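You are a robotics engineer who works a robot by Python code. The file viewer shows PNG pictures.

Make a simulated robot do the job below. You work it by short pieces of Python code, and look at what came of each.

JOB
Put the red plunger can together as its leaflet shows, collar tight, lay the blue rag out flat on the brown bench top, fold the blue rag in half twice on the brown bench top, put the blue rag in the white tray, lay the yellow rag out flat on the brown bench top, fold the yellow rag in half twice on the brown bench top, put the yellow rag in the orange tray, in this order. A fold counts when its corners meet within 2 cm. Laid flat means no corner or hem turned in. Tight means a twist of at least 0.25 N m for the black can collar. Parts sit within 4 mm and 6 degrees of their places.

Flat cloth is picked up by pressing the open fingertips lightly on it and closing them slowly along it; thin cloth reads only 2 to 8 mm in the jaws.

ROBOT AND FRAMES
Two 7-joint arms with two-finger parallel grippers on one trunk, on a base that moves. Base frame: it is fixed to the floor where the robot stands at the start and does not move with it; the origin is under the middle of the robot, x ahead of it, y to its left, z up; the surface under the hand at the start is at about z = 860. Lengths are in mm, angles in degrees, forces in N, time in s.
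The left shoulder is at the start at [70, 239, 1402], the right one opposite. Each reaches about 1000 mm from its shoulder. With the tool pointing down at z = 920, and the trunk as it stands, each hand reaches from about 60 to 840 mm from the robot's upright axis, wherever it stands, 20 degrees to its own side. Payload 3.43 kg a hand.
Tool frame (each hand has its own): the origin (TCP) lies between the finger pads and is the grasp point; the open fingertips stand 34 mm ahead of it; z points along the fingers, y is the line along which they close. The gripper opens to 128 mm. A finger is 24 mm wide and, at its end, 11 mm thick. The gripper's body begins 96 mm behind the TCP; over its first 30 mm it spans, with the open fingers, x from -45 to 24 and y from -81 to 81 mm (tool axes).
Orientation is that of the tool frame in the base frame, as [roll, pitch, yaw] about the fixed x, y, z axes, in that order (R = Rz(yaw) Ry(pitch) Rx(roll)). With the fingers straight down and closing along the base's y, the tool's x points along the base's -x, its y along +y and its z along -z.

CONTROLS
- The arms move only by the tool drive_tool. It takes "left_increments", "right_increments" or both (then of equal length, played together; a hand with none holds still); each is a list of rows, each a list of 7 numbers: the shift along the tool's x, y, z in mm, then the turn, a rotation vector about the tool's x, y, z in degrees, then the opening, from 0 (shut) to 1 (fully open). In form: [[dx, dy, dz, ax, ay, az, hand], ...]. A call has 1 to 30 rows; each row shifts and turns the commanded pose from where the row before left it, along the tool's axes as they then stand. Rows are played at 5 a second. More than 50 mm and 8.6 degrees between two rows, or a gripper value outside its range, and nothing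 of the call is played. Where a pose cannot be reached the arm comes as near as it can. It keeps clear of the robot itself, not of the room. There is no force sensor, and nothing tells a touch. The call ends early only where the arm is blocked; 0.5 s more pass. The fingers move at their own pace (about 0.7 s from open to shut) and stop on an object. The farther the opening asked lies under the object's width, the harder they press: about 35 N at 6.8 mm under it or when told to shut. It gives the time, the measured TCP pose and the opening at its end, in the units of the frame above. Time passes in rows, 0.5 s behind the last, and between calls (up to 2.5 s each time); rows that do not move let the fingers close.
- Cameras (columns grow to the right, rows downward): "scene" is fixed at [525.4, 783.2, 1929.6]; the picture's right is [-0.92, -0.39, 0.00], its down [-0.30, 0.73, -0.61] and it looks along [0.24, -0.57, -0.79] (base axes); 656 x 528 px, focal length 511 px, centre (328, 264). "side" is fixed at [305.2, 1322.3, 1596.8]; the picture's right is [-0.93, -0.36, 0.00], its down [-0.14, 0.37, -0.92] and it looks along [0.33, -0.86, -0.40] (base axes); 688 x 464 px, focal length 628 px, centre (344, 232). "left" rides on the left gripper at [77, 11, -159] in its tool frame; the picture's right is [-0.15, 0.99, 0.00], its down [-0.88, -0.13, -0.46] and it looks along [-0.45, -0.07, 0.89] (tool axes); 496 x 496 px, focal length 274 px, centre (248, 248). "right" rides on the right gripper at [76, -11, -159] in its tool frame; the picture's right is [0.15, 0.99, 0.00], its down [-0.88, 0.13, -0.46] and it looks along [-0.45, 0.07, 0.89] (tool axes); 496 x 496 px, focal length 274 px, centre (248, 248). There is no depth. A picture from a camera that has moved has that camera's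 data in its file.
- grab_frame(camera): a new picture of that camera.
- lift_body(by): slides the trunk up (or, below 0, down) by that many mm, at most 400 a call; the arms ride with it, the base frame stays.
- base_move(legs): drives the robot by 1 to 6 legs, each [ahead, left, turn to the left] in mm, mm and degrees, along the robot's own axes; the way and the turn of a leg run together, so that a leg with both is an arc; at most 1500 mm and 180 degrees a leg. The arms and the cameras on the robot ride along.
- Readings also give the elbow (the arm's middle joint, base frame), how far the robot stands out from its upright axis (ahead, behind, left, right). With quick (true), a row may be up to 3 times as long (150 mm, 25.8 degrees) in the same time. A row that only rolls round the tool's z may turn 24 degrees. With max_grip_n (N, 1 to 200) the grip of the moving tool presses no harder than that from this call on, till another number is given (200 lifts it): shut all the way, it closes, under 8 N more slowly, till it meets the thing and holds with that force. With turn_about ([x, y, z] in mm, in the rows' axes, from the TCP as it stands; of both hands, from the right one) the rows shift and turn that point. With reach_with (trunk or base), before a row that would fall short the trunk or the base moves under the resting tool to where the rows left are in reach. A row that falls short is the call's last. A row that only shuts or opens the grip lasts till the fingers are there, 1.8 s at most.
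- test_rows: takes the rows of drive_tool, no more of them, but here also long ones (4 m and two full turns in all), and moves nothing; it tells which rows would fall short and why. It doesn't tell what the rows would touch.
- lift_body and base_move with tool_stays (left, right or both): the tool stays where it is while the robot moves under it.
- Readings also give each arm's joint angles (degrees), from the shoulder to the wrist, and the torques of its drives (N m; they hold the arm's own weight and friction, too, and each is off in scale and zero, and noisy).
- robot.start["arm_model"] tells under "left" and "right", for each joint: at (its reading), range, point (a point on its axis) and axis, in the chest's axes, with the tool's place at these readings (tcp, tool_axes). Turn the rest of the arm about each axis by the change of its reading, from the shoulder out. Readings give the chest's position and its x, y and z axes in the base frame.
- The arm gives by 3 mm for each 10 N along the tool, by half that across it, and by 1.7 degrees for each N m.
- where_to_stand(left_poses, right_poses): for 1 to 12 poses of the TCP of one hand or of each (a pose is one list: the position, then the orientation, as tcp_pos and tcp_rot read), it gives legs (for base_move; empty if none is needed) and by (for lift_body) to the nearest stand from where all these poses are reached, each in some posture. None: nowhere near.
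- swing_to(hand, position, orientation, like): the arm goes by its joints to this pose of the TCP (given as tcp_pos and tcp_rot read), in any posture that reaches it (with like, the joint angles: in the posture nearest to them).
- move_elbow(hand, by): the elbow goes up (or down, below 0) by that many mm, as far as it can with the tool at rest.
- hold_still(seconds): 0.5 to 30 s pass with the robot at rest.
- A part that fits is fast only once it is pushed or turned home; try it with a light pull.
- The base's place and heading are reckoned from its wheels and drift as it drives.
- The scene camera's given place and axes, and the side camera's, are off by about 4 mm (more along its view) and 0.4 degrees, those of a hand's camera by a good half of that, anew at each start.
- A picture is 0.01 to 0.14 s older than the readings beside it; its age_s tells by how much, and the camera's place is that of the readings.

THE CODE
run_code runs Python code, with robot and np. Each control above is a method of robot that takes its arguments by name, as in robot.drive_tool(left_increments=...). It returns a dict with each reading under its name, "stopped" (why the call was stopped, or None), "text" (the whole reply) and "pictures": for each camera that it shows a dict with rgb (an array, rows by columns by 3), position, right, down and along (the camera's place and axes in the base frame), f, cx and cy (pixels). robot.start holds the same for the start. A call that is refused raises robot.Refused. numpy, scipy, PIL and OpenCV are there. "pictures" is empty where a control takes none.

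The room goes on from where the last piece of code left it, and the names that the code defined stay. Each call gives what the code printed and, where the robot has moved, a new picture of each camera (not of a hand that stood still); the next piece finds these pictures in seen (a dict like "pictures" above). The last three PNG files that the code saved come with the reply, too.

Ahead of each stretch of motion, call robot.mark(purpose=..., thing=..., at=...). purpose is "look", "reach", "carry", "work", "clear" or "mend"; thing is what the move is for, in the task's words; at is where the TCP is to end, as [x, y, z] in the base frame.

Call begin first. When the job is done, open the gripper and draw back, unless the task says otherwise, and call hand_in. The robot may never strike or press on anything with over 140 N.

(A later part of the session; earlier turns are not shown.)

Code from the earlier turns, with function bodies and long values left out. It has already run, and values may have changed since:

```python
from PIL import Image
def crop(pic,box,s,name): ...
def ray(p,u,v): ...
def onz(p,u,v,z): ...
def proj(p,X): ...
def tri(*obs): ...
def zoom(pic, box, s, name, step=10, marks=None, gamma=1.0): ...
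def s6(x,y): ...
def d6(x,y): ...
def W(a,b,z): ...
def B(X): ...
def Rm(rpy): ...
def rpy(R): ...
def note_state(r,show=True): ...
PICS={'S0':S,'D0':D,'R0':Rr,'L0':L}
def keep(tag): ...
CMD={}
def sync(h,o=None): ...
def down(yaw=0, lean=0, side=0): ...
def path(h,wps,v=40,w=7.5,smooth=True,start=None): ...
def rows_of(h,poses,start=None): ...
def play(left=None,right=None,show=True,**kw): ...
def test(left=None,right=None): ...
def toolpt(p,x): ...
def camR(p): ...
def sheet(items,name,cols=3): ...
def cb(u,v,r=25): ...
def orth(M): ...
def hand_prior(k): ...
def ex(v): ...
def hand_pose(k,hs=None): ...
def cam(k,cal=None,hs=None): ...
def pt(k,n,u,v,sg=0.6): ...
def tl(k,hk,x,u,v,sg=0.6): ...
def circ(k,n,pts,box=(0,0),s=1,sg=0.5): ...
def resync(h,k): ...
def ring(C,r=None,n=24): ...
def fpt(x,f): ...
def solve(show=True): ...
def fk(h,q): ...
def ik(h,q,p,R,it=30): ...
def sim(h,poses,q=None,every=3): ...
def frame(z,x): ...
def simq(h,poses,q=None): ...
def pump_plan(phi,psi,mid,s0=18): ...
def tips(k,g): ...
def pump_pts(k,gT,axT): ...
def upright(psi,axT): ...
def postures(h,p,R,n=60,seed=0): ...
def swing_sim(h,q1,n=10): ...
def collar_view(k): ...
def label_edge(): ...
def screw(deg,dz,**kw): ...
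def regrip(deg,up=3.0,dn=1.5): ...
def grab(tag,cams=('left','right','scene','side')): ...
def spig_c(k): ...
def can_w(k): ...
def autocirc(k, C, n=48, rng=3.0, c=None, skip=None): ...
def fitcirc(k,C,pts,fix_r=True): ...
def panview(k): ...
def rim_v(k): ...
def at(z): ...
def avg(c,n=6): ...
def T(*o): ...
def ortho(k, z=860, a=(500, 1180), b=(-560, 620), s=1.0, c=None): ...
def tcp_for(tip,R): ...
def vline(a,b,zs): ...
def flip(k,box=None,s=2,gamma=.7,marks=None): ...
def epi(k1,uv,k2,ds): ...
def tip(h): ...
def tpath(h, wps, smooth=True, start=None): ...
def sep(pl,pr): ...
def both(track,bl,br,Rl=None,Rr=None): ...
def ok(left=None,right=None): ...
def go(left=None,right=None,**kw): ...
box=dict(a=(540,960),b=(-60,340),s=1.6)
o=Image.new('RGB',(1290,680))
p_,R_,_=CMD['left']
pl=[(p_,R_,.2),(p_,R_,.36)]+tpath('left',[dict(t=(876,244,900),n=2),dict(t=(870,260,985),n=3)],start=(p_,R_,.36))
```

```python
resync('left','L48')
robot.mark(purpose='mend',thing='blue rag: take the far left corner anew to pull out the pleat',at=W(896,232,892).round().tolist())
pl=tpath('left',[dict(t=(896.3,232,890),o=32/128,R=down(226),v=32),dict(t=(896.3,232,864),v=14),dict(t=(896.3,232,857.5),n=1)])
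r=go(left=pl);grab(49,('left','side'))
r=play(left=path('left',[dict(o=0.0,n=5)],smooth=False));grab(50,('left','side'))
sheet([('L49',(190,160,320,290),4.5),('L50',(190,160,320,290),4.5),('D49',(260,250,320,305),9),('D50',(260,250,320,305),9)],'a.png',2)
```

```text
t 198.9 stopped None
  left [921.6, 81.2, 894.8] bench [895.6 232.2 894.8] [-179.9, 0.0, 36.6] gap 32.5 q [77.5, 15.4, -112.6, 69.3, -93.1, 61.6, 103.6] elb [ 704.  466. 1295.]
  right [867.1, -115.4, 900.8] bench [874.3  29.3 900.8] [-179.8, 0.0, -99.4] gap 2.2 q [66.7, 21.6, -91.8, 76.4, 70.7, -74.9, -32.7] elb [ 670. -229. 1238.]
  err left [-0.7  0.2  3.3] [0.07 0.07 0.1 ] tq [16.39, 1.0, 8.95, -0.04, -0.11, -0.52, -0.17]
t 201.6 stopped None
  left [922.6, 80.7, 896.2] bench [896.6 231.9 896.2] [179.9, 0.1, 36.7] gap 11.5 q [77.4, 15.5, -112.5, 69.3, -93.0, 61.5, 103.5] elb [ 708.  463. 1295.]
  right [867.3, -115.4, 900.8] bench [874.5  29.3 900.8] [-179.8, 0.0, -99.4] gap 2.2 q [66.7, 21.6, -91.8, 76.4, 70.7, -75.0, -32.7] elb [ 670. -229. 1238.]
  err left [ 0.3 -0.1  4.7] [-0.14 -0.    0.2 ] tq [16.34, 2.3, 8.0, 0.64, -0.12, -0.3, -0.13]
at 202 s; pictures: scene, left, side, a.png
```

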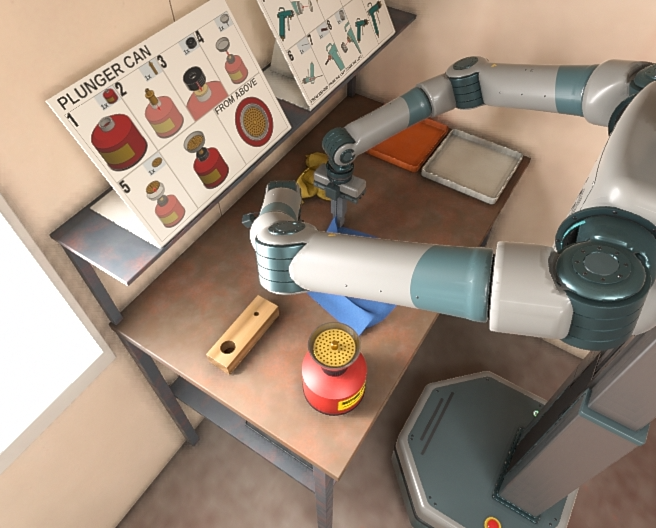

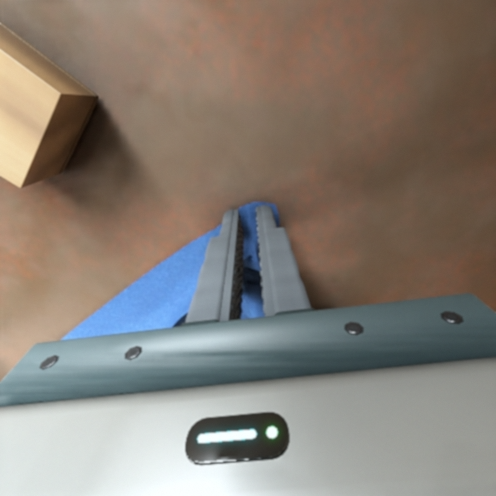

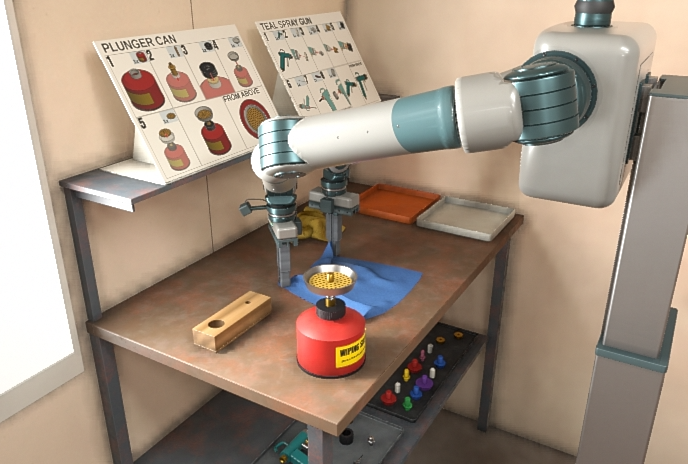

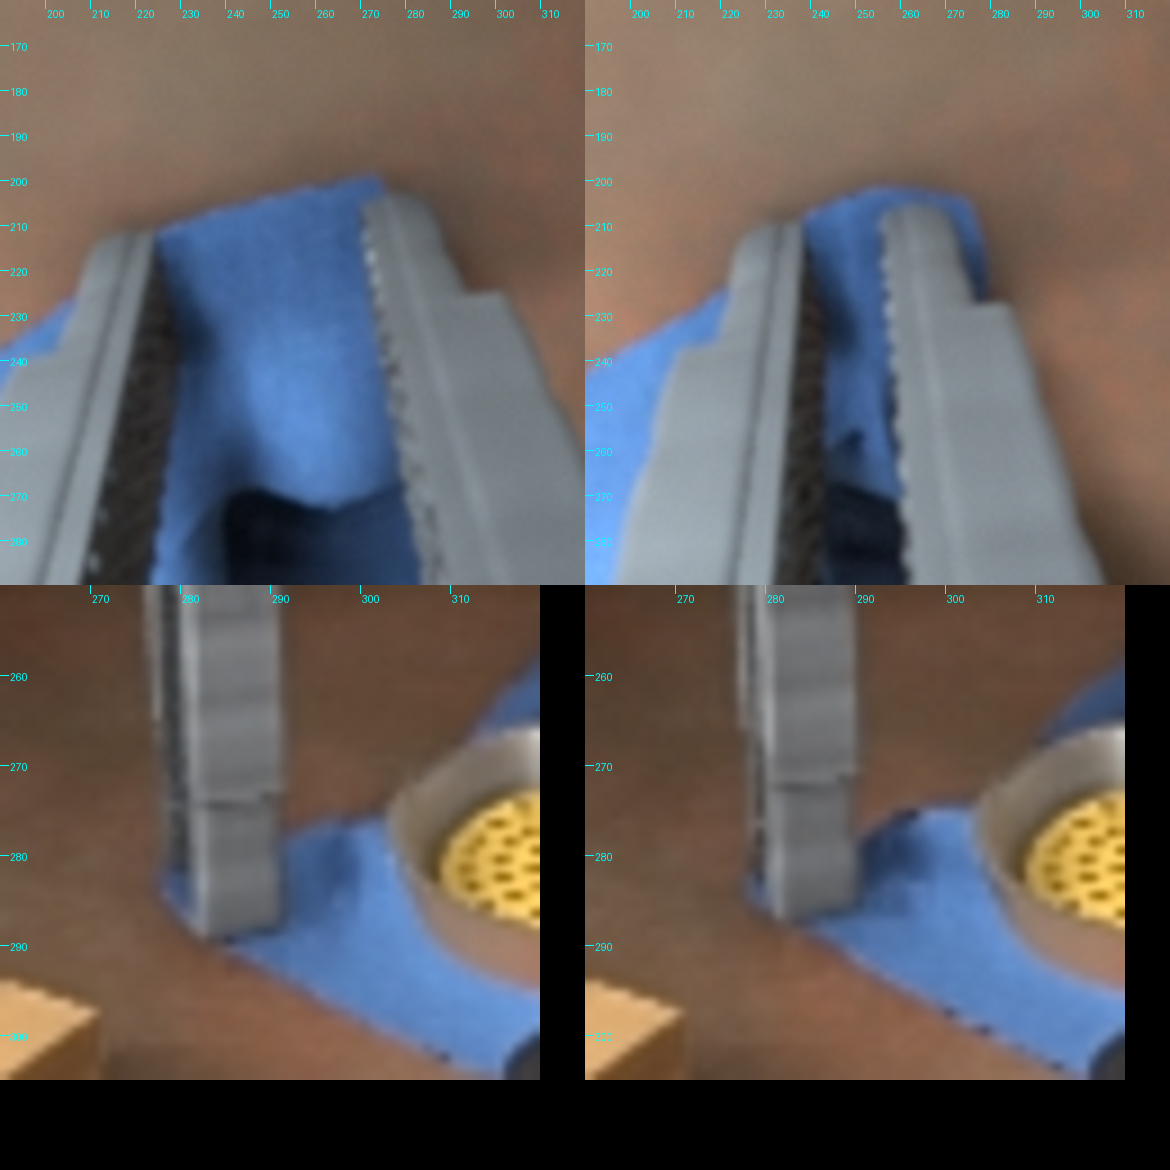

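```python
r=play(left=path('left',[dict(d=[0,0,8],n=2),dict(d=[0,0,27],n=2)]));grab(51,('left','side'))
sheet([('L51',(180,150,330,300),4),('D51',(260,240,325,305),9)],'a.png',2)
```

```text
t 203.1 stopped None
  left [920.6, 81.9, 927.1] bench [894.5 232.7 927.1] [180.0, 0.1, 36.7] gap 11.2 q [80.6, 16.7, -113.0, 73.1, -91.7, 62.8, 105.1] elb [ 710.  475. 1320.]
  right [868.4, -116.2, 901.4] bench [875.7  28.7 901.4] [-179.9, 0.0, -99.4] gap 2.2 q [66.6, 21.6, -91.8, 76.5, 70.6, -74.9, -32.6] elb [ 669. -230. 1237.]
  err left [-1.8  0.7  0.6] [-0.07  0.07  0.2 ] tq [20.28, 1.13, 12.33, 0.0, 0.09, -0.05, -0.17]
at 203 s; pictures: scene, left, side, a.png
```

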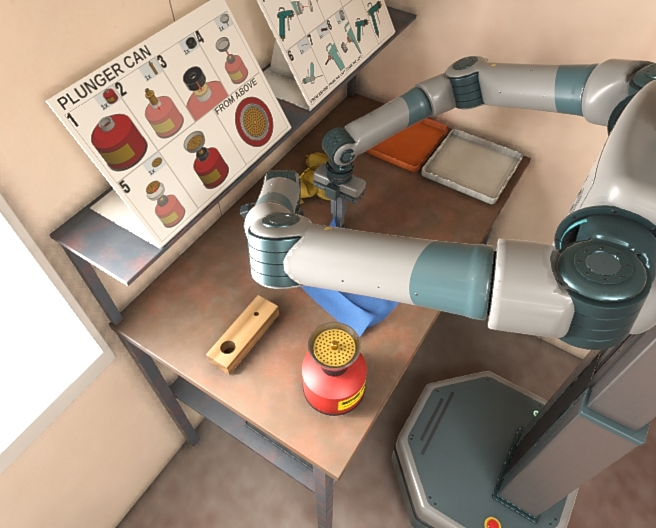

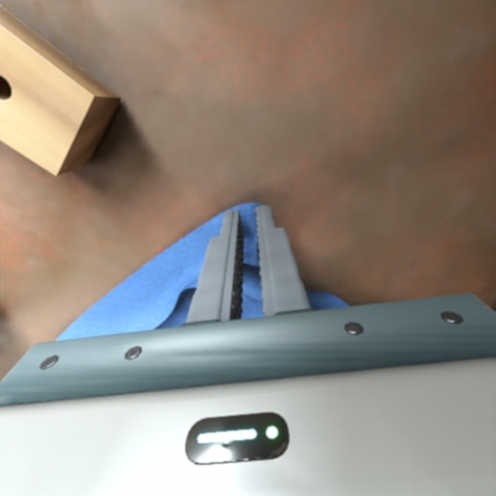

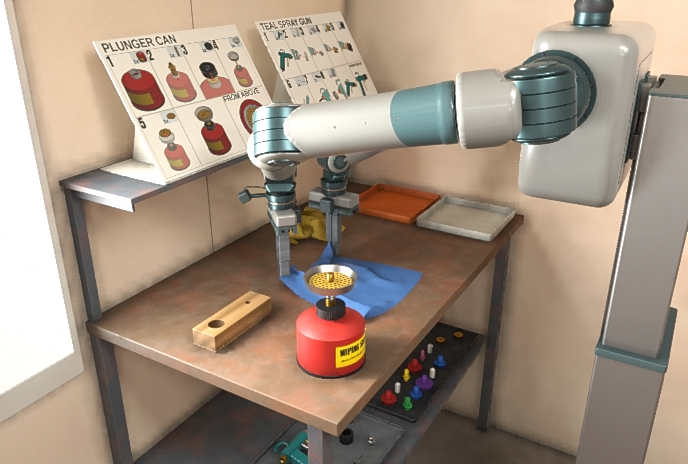

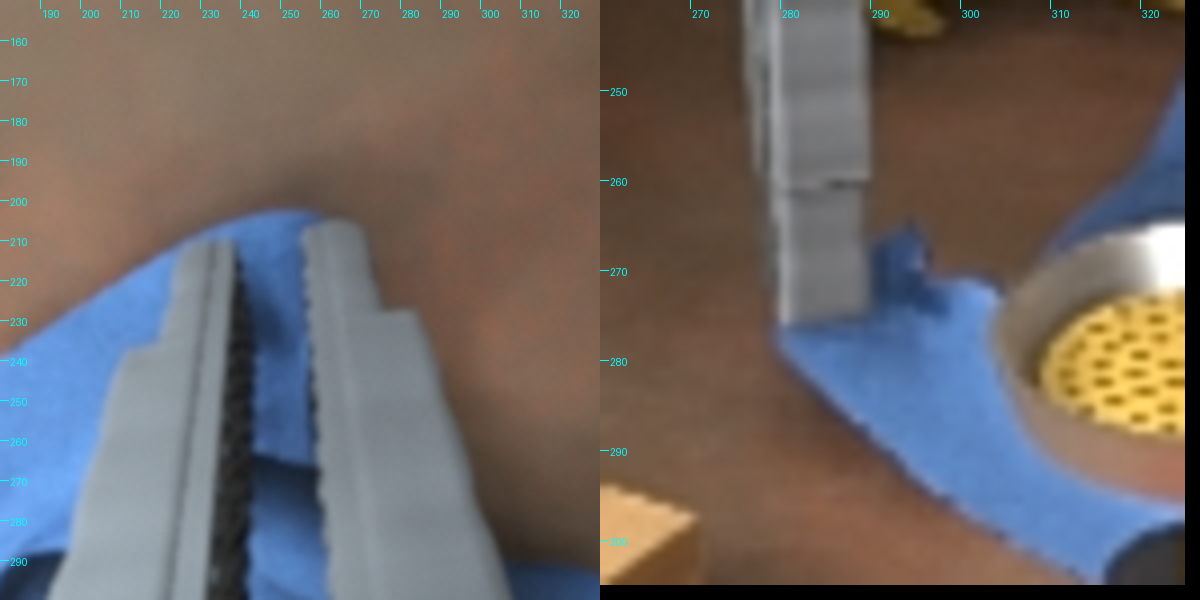

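```python
robot.mark(purpose='work',thing='blue rag: pull the pleat out',at=W(880,275,935).round().tolist())
r=go(left=tpath('left',[dict(t=(880,275,905),R=down(235),n=5)]));grab(52)
zoom(PICS['D52'],(255,230,430,335),6.5,'a.png')
sheet([('L52',(100,150,420,335),3),('R52',(200,180,496,380),3)],'b.png',1)
```

```text
t 205.0 stopped None
  left [913.5, 126.8, 938.8] bench [880.  275.8 938.8] [-179.8, -0.4, 45.4] gap 11.1 q [82.5, 23.0, -113.7, 81.0, -93.6, 62.9, 115.7] elb [ 701.  521. 1335.]
  right [868.5, -116.2, 901.3] bench [875.8  28.7 901.3] [-179.9, 0.0, -99.4] gap 2.2 q [66.6, 21.6, -91.8, 76.5, 70.6, -74.9, -32.6] elb [ 669. -230. 1237.]
  err left [ 0.   0.8 -0.2] [ 0.44 -0.07 -0.1 ] tq [19.8, 1.67, 11.88, 0.32, 0.07, -0.04, -0.14]
at 205 s; pictures: scene, left, side, a.png, b.png
```

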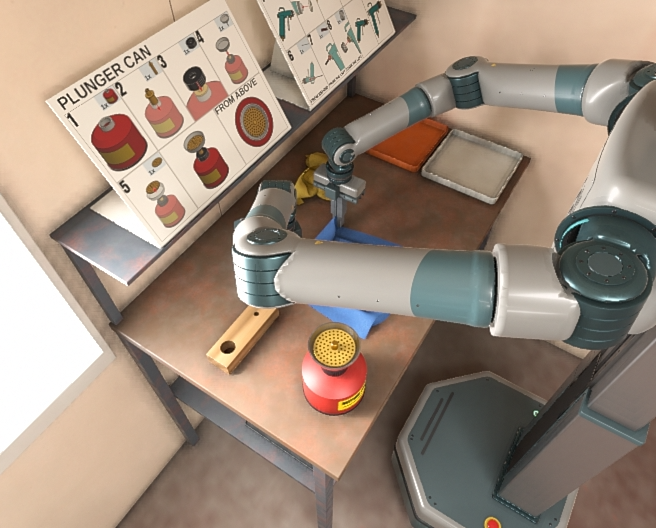

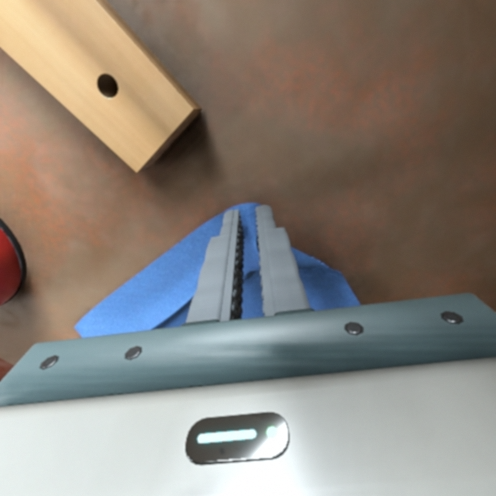

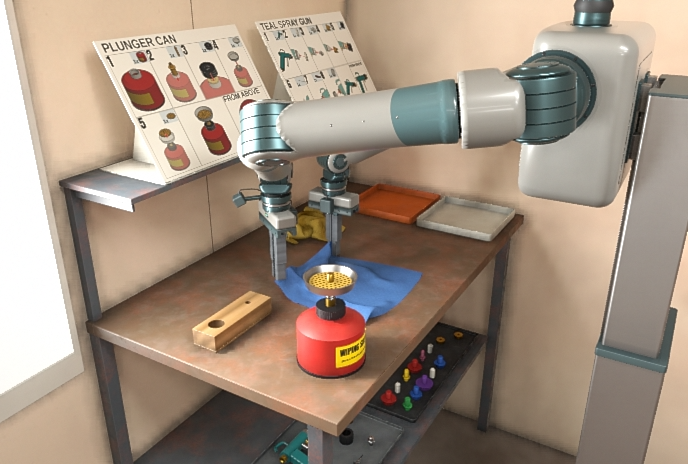

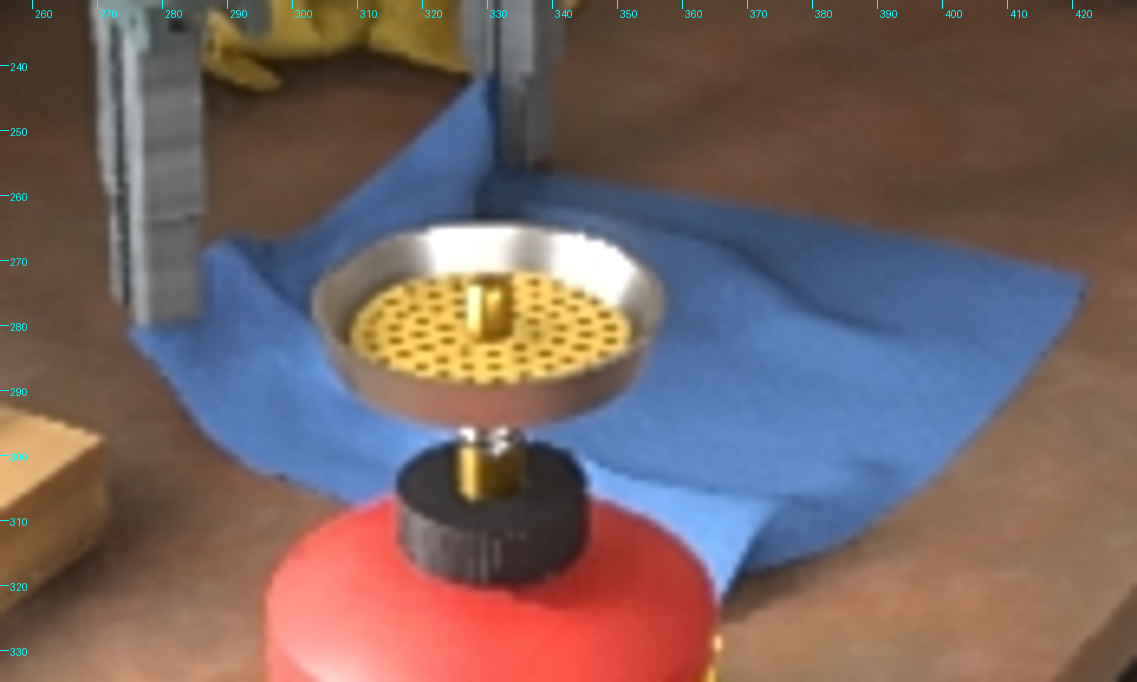

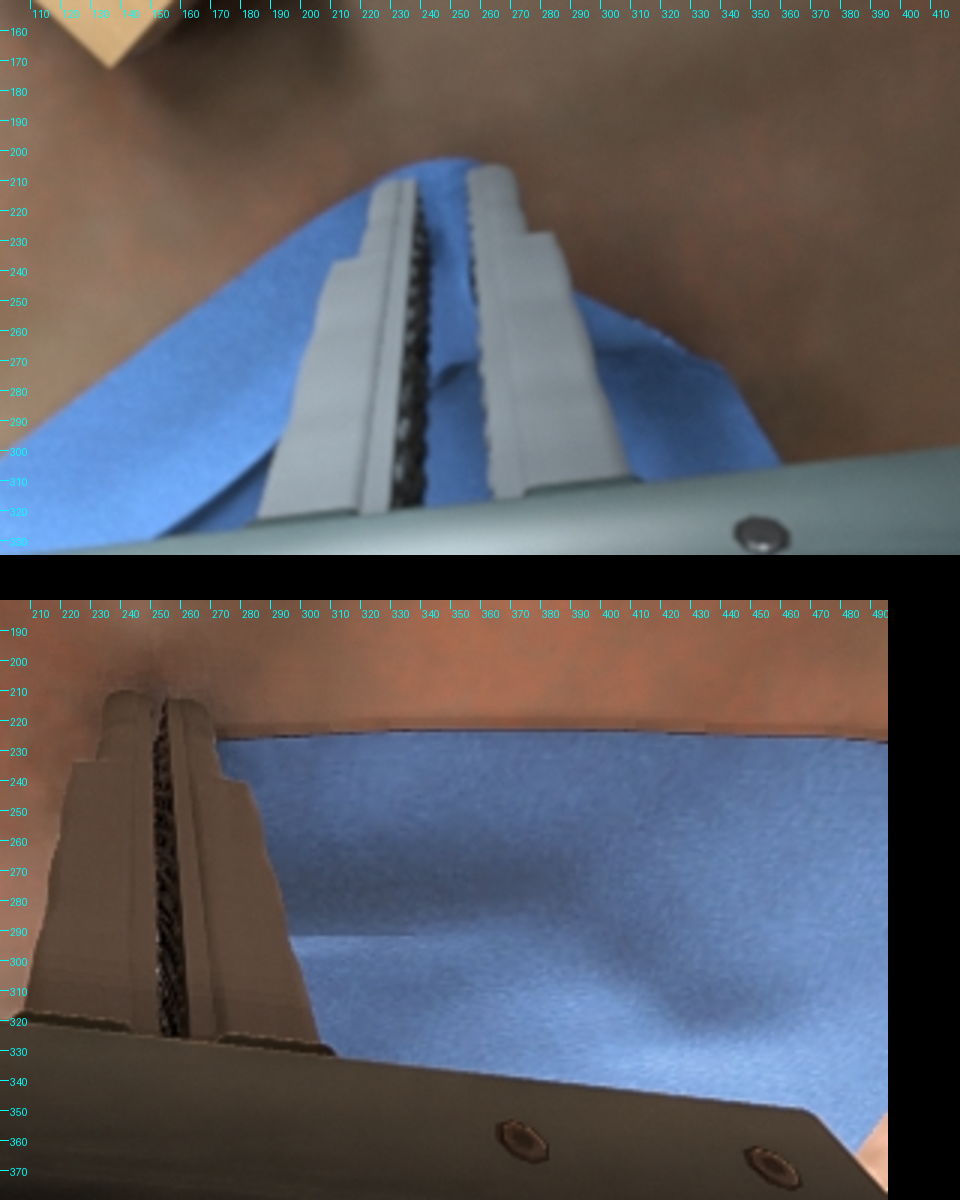

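```python
robot.mark(purpose='work',thing='blue rag: lift it open and lay it out flat',at=W(860,-45,1225).round().tolist())
pl=tpath('left',[dict(t=(835,262,1010),n=4),dict(t=(835,235,1110),n=3),dict(t=(865,228,1190),n=3)])
pr=tpath('right',[dict(t=(835,2,990),n=4),dict(t=(835,-32,1090),n=3),dict(t=(865,-42,1165),n=3)])
print(sep(pl,pr));r=go(left=pl,right=pr);grab(53)
sheet([('D53',(255,130,385,290),5),('S53',(270,130,400,290),5)],'a.png',2)
sheet([('L53',(150,130,400,335),2.8),('R53',(150,130,400,335),2.8)],'b.png',2)
```

```text
[250, 253, 256, 259, 261, 264, 266, 268, 269, 270, 271]
t 208.1 stopped None
  left [889.1, 82.8, 1223.3] bench [ 863.2  228.4 1223.3] [-179.9, -0.3, 45.4] gap 11.1 q [105.2, 23.5, -103.9, 91.8, -76.5, 82.2, 120.9] elb [ 694.  521. 1503.]
  right [846.4, -184.9, 1199.2] bench [ 865.3  -42.7 1199.2] [-179.9, 0.0, -99.4] gap 2.2 q [88.7, 34.6, -82.5, 95.4, 89.4, -96.6, -29.7] elb [ 665. -319. 1400.]
  err left [-1.8  0.4 -0.7] [ 0.3  -0.09 -0.1 ] tq [19.53, 0.59, 13.61, -1.37, -0.04, -0.15, -0.15]
  err right [ 0.4 -0.7  0.2] [0. 0. 0.] tq [29.31, 0.4, 10.08, 0.61, -0.12, 0.09, -0.05]
at 210 s; pictures: scene, right, left, side, a.png, b.png
```

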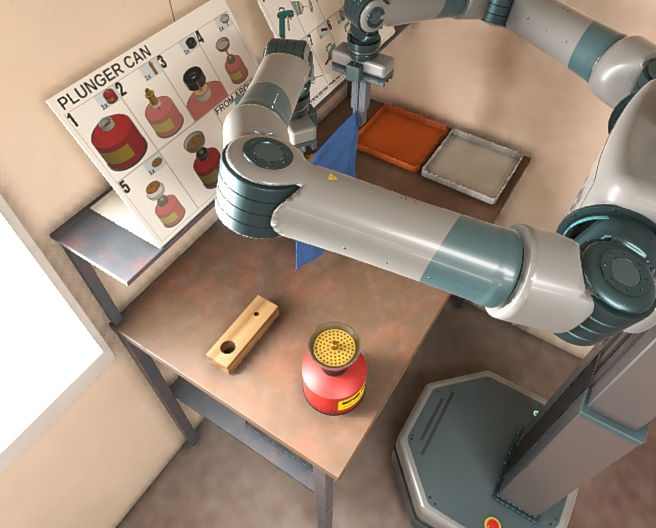

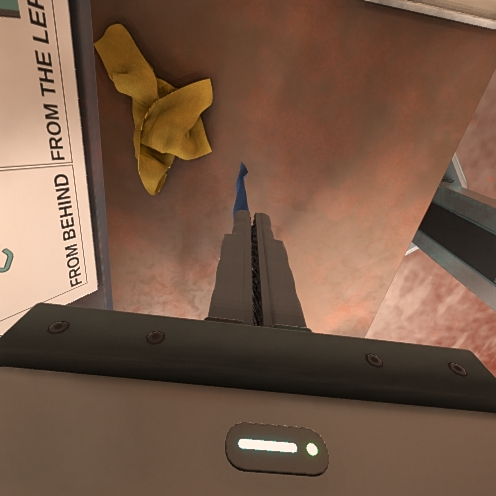

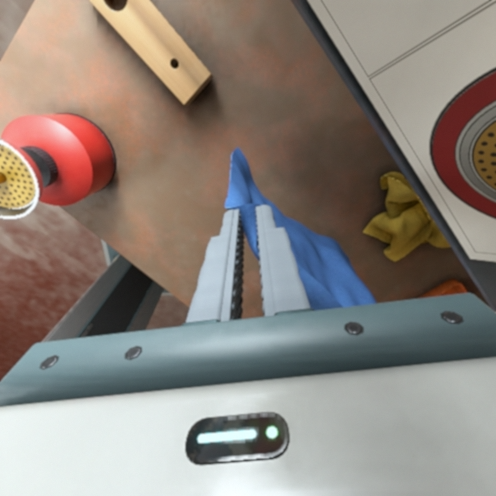

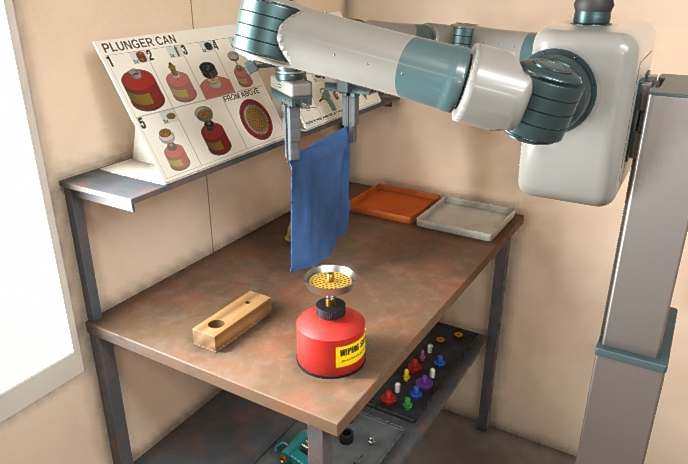

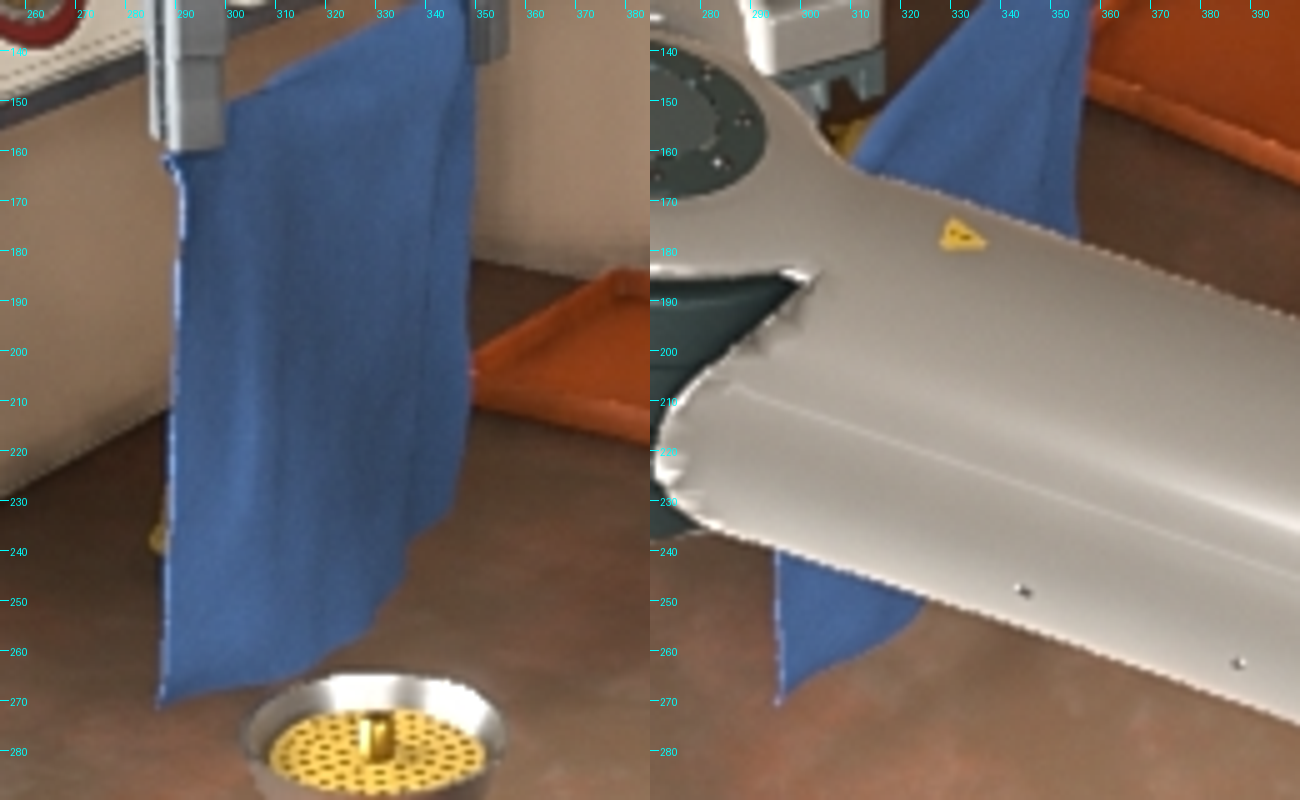

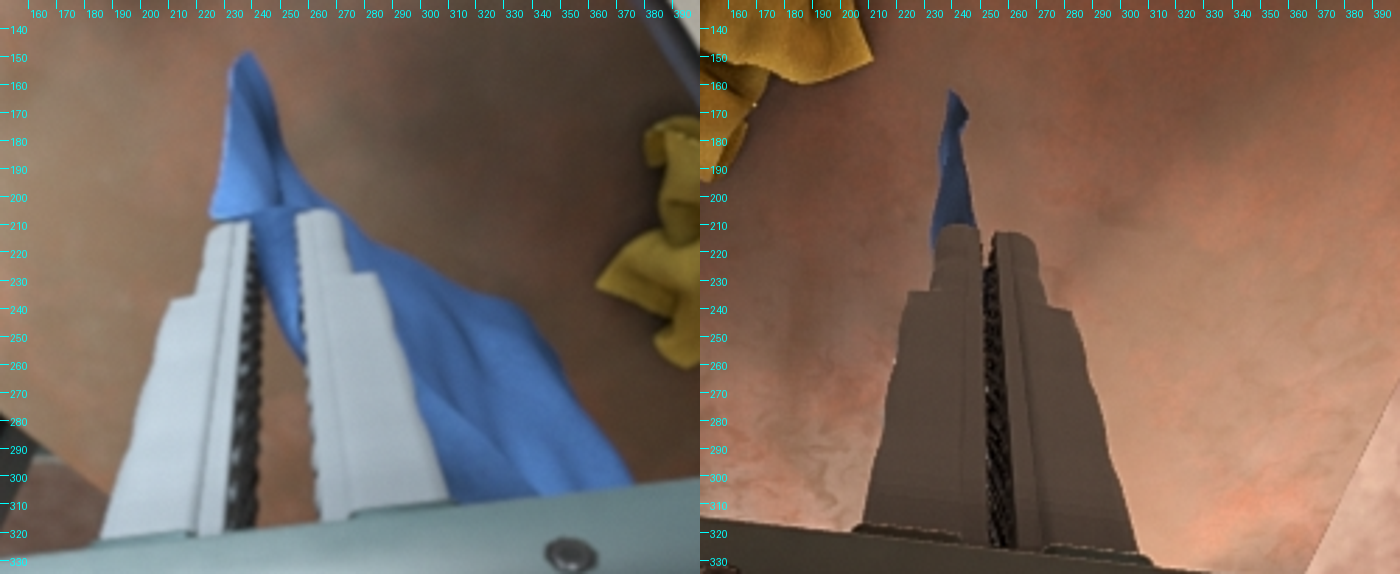

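```python
print(T(('D53',286.5,272),('S53',295.5,271)))
pl=tpath('left',[dict(t=(878,228,1162),n=2),dict(t=(835,228,1115),n=2),dict(t=(705,228,992),R=down(228),n=6),dict(t=(618,228,905),R=down(224),n=5),dict(t=(572,228,868),n=3)])
pr=tpath('right',[dict(t=(878,-43,1137),n=2),dict(t=(838,-43,1092),n=2),dict(t=(716,-43,976),n=6),dict(t=(638,-43,898),n=5),dict(t=(596,-43,866),n=3)])
print(sep(pl,pr));r=go(left=pl,right=pr);grab(54)
box=dict(a=(520,940),b=(-110,290),s=1.6)
o=Image.new('RGB',(1290,680));o.paste(ortho('S54',861,**box),(0,0));o.paste(ortho('D54',861,**box),(645,0));o.save('a.png')
```

```text
(array([865.7, 259.1, 914.9]), [3.9, 3.9])
[271, 271, 272, 272, 271, 271, 271, 271, 271, 271, 271, 271, 271, 271, 271, 271, 271, 272, 272]
t 215.5 stopped None
  left [600.7, 130.6, 903.1] bench [570.9 228.  903.1] [180.0, 0.2, 34.5] gap 11.2 q [67.9, 25.7, -116.0, 127.3, -128.7, 76.4, 155.5] elb [ 661.  539. 1235.]
  right [580.6, -139.9, 900.7] bench [595.7 -42.2 900.7] [-179.8, 0.1, -99.4] gap 2.2 q [56.5, 43.6, -100.1, 128.4, 49.5, -80.6, 0.0] elb [ 568. -372. 1213.]
  err left [-1.1 -0.   1.1] [-0.14  0.14 -0.  ] tq [13.79, 3.69, 8.95, 5.33, 0.16, 0.05, -0.2]
  err right [-0.2  0.8  0.7] [ 0.1 -0.1 -0. ] tq [17.54, 8.14, 5.4, 4.42, 0.02, -0.08, -0.1]
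at 216 s; pictures: scene, right, left, side, a.png
```

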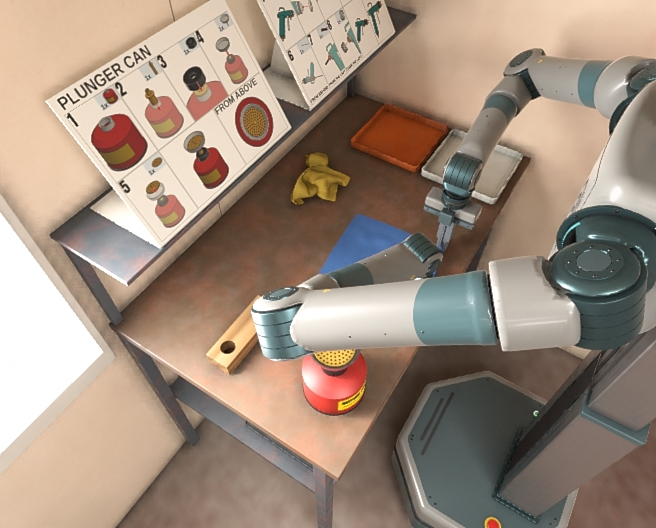

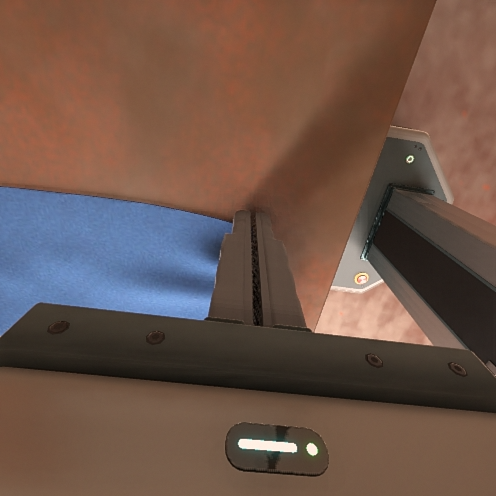

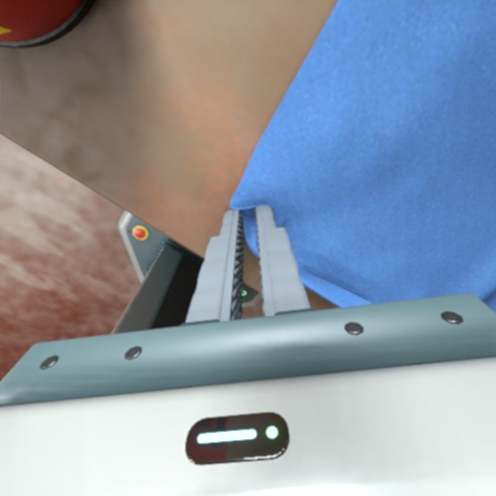

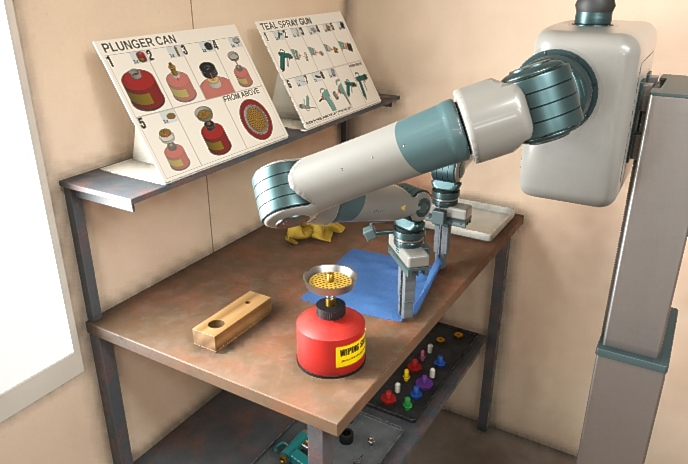

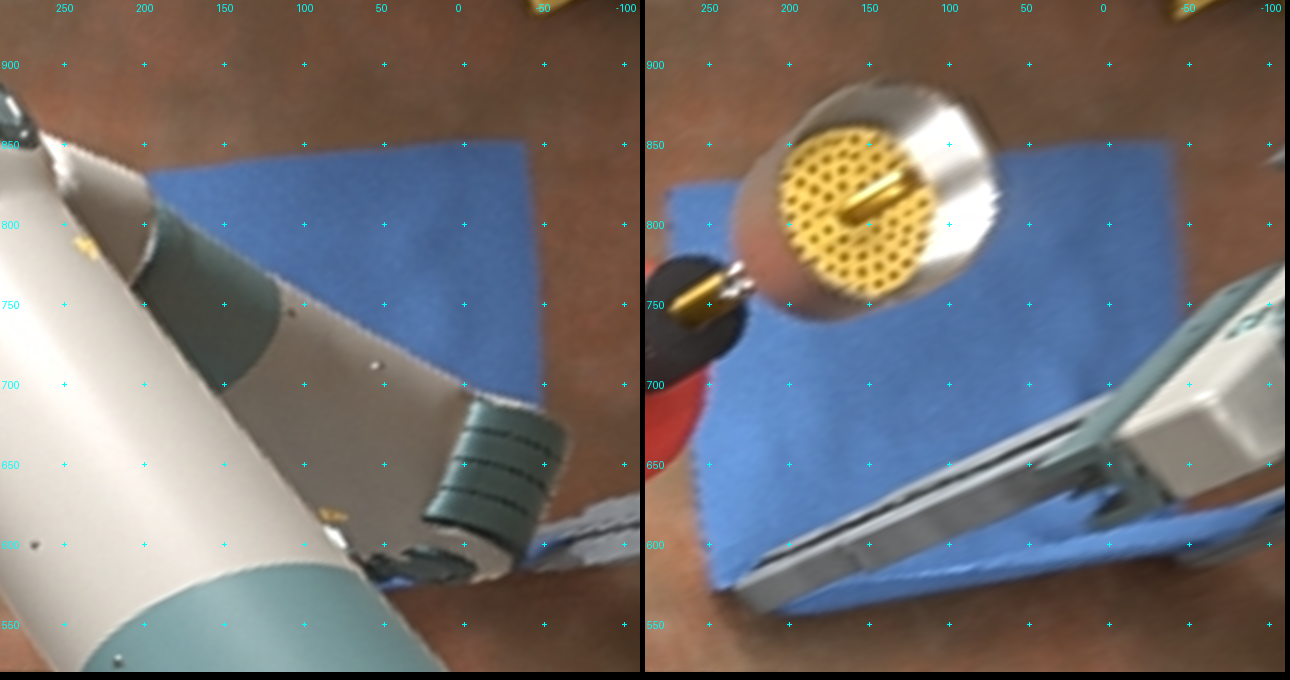

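```python
robot.mark(purpose='clear',thing='blue rag, laid flat',at=W(720,-40,1050).round().tolist())
def hold(h,o,n=1): p_,R_,_=CMD[h];return [(p_,R_,o)]*n
pl=hold('left',.42,2);pr=hold('right',.42,2)
pl+=tpath('left',[dict(t=(556,230,895),n=2),dict(t=(565,232,950),R=down(208),n=2),dict(t=(720,245,1015),R=down(95),n=14)],start=pl[-1])
pr+=tpath('right',[dict(t=(578,-43,893),n=2),dict(t=(580,-43,950),n=2),dict(t=(720,-38,1015),n=8)],start=pr[-1])
r=go(left=pl,right=pr);grab(55)
box=dict(a=(490,900),b=(-110,310),s=1.5)
o=Image.new('RGB',(1270,1240));
for i,k in enumerate(('L55','R55','S55','D55')): o.paste(ortho(k,860.5,**box),((i%2)*635,(i//2)*620))
o.save('a.png')
```

```text
t 221.2 stopped None
  left [750.8, 126.1, 1048.1] bench [ 719.7  248.3 1048.1] [180.0, -0.2, -94.6] gap 54.0 q [100.4, 25.8, -122.9, 118.9, -95.8, 60.5, 7.2] elb [ 692.  541. 1452.]
  right [701.9, -156.5, 1049.9] bench [ 718.1  -38.5 1049.9] [180.0, 0.1, -99.5] gap 54.1 q [74.9, 42.2, -89.5, 121.6, 75.2, -87.4, -10.7] elb [ 622. -364. 1309.]
  err left [-0.3  3.3 -0.9] [-0.2  -0.02 -0.1 ] tq [17.11, 1.21, 12.12, 1.13, 0.04, -0.26, -0.14]
  err right [-1.8 -0.5  0.9] [ 0.1  0.1 -0.1] tq [23.39, 4.03, 8.9, 1.91, -0.11, 0.13, 0.03]
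at 221 s; pictures: scene, right, left, side, a.png
```

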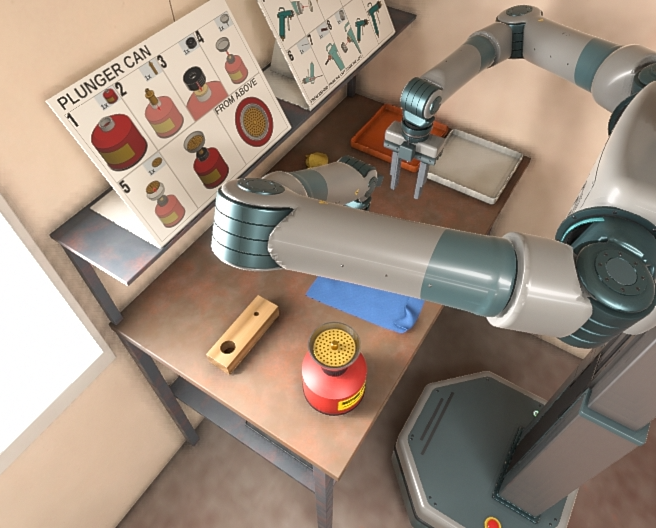

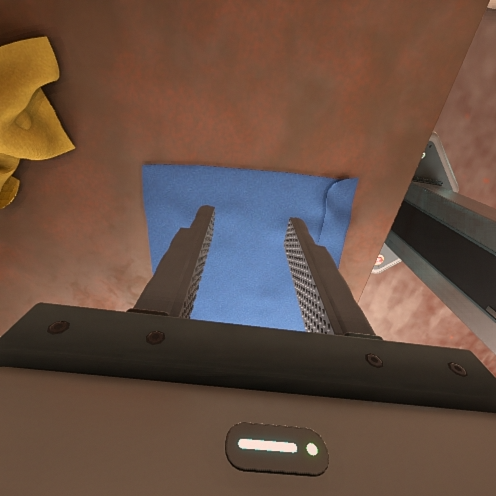

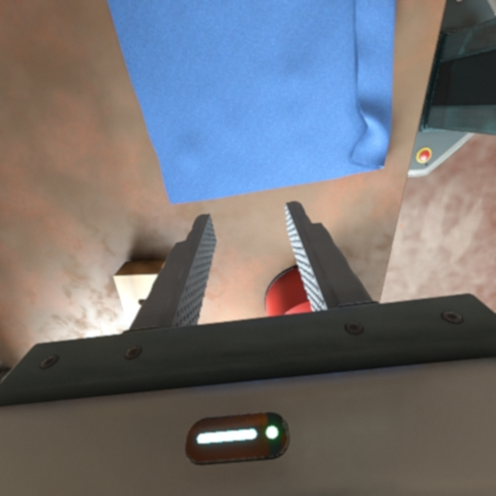

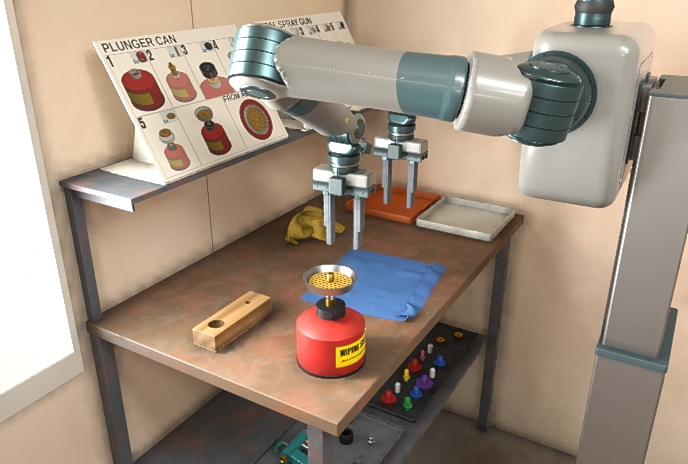

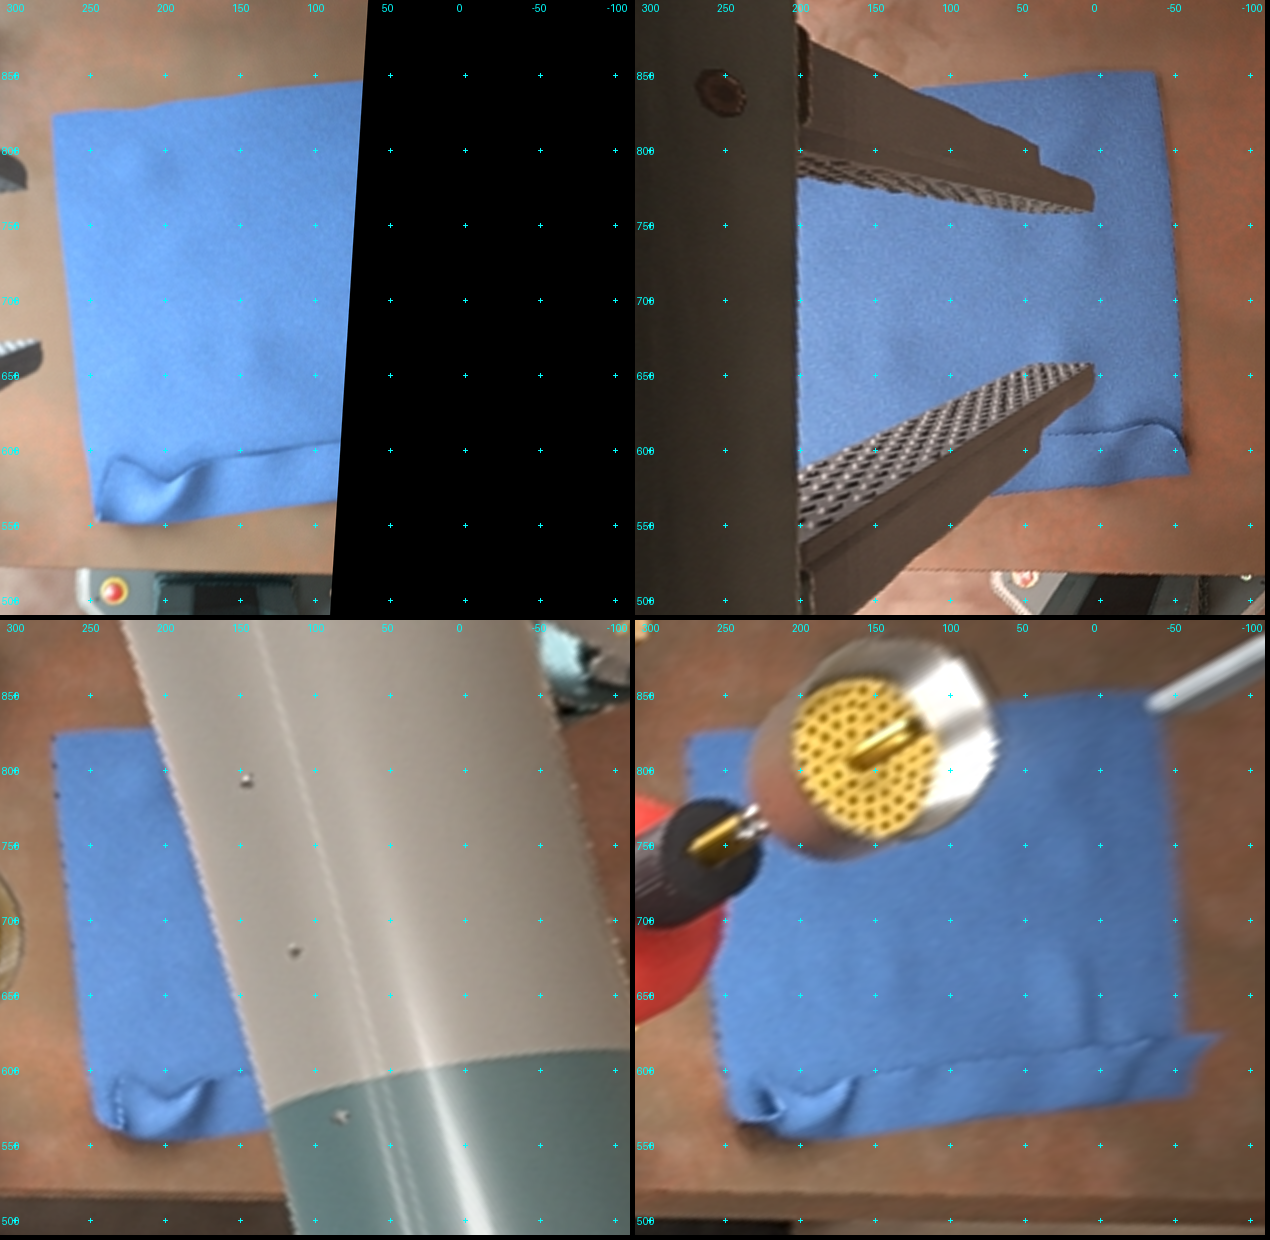

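```python
import inspect
grab(56)
o=Image.new('RGB',(1400,1030))
o.paste(Image.fromarray(PICS['S56']['rgb']),(0,0));o.paste(Image.fromarray(PICS['D56']['rgb']),(660,0))
o.paste(Image.fromarray(PICS['L56']['rgb']),(0,530));o.paste(Image.fromarray(PICS['R56']['rgb']),(660,530))
o.save('all.png')
a=ortho('L56',861,a=(480,950),b=(-150,380),s=1.3);b=ortho('R56',861,a=(480,950),b=(-150,380),s=1.3)
o=Image.new('RGB',(a.width*2,a.height));o.paste(a,(0,0));o.paste(b,(a.width,0));o.save('ortho.png')
```

```text
at 221 s; pictures: all.png, ortho.png
```

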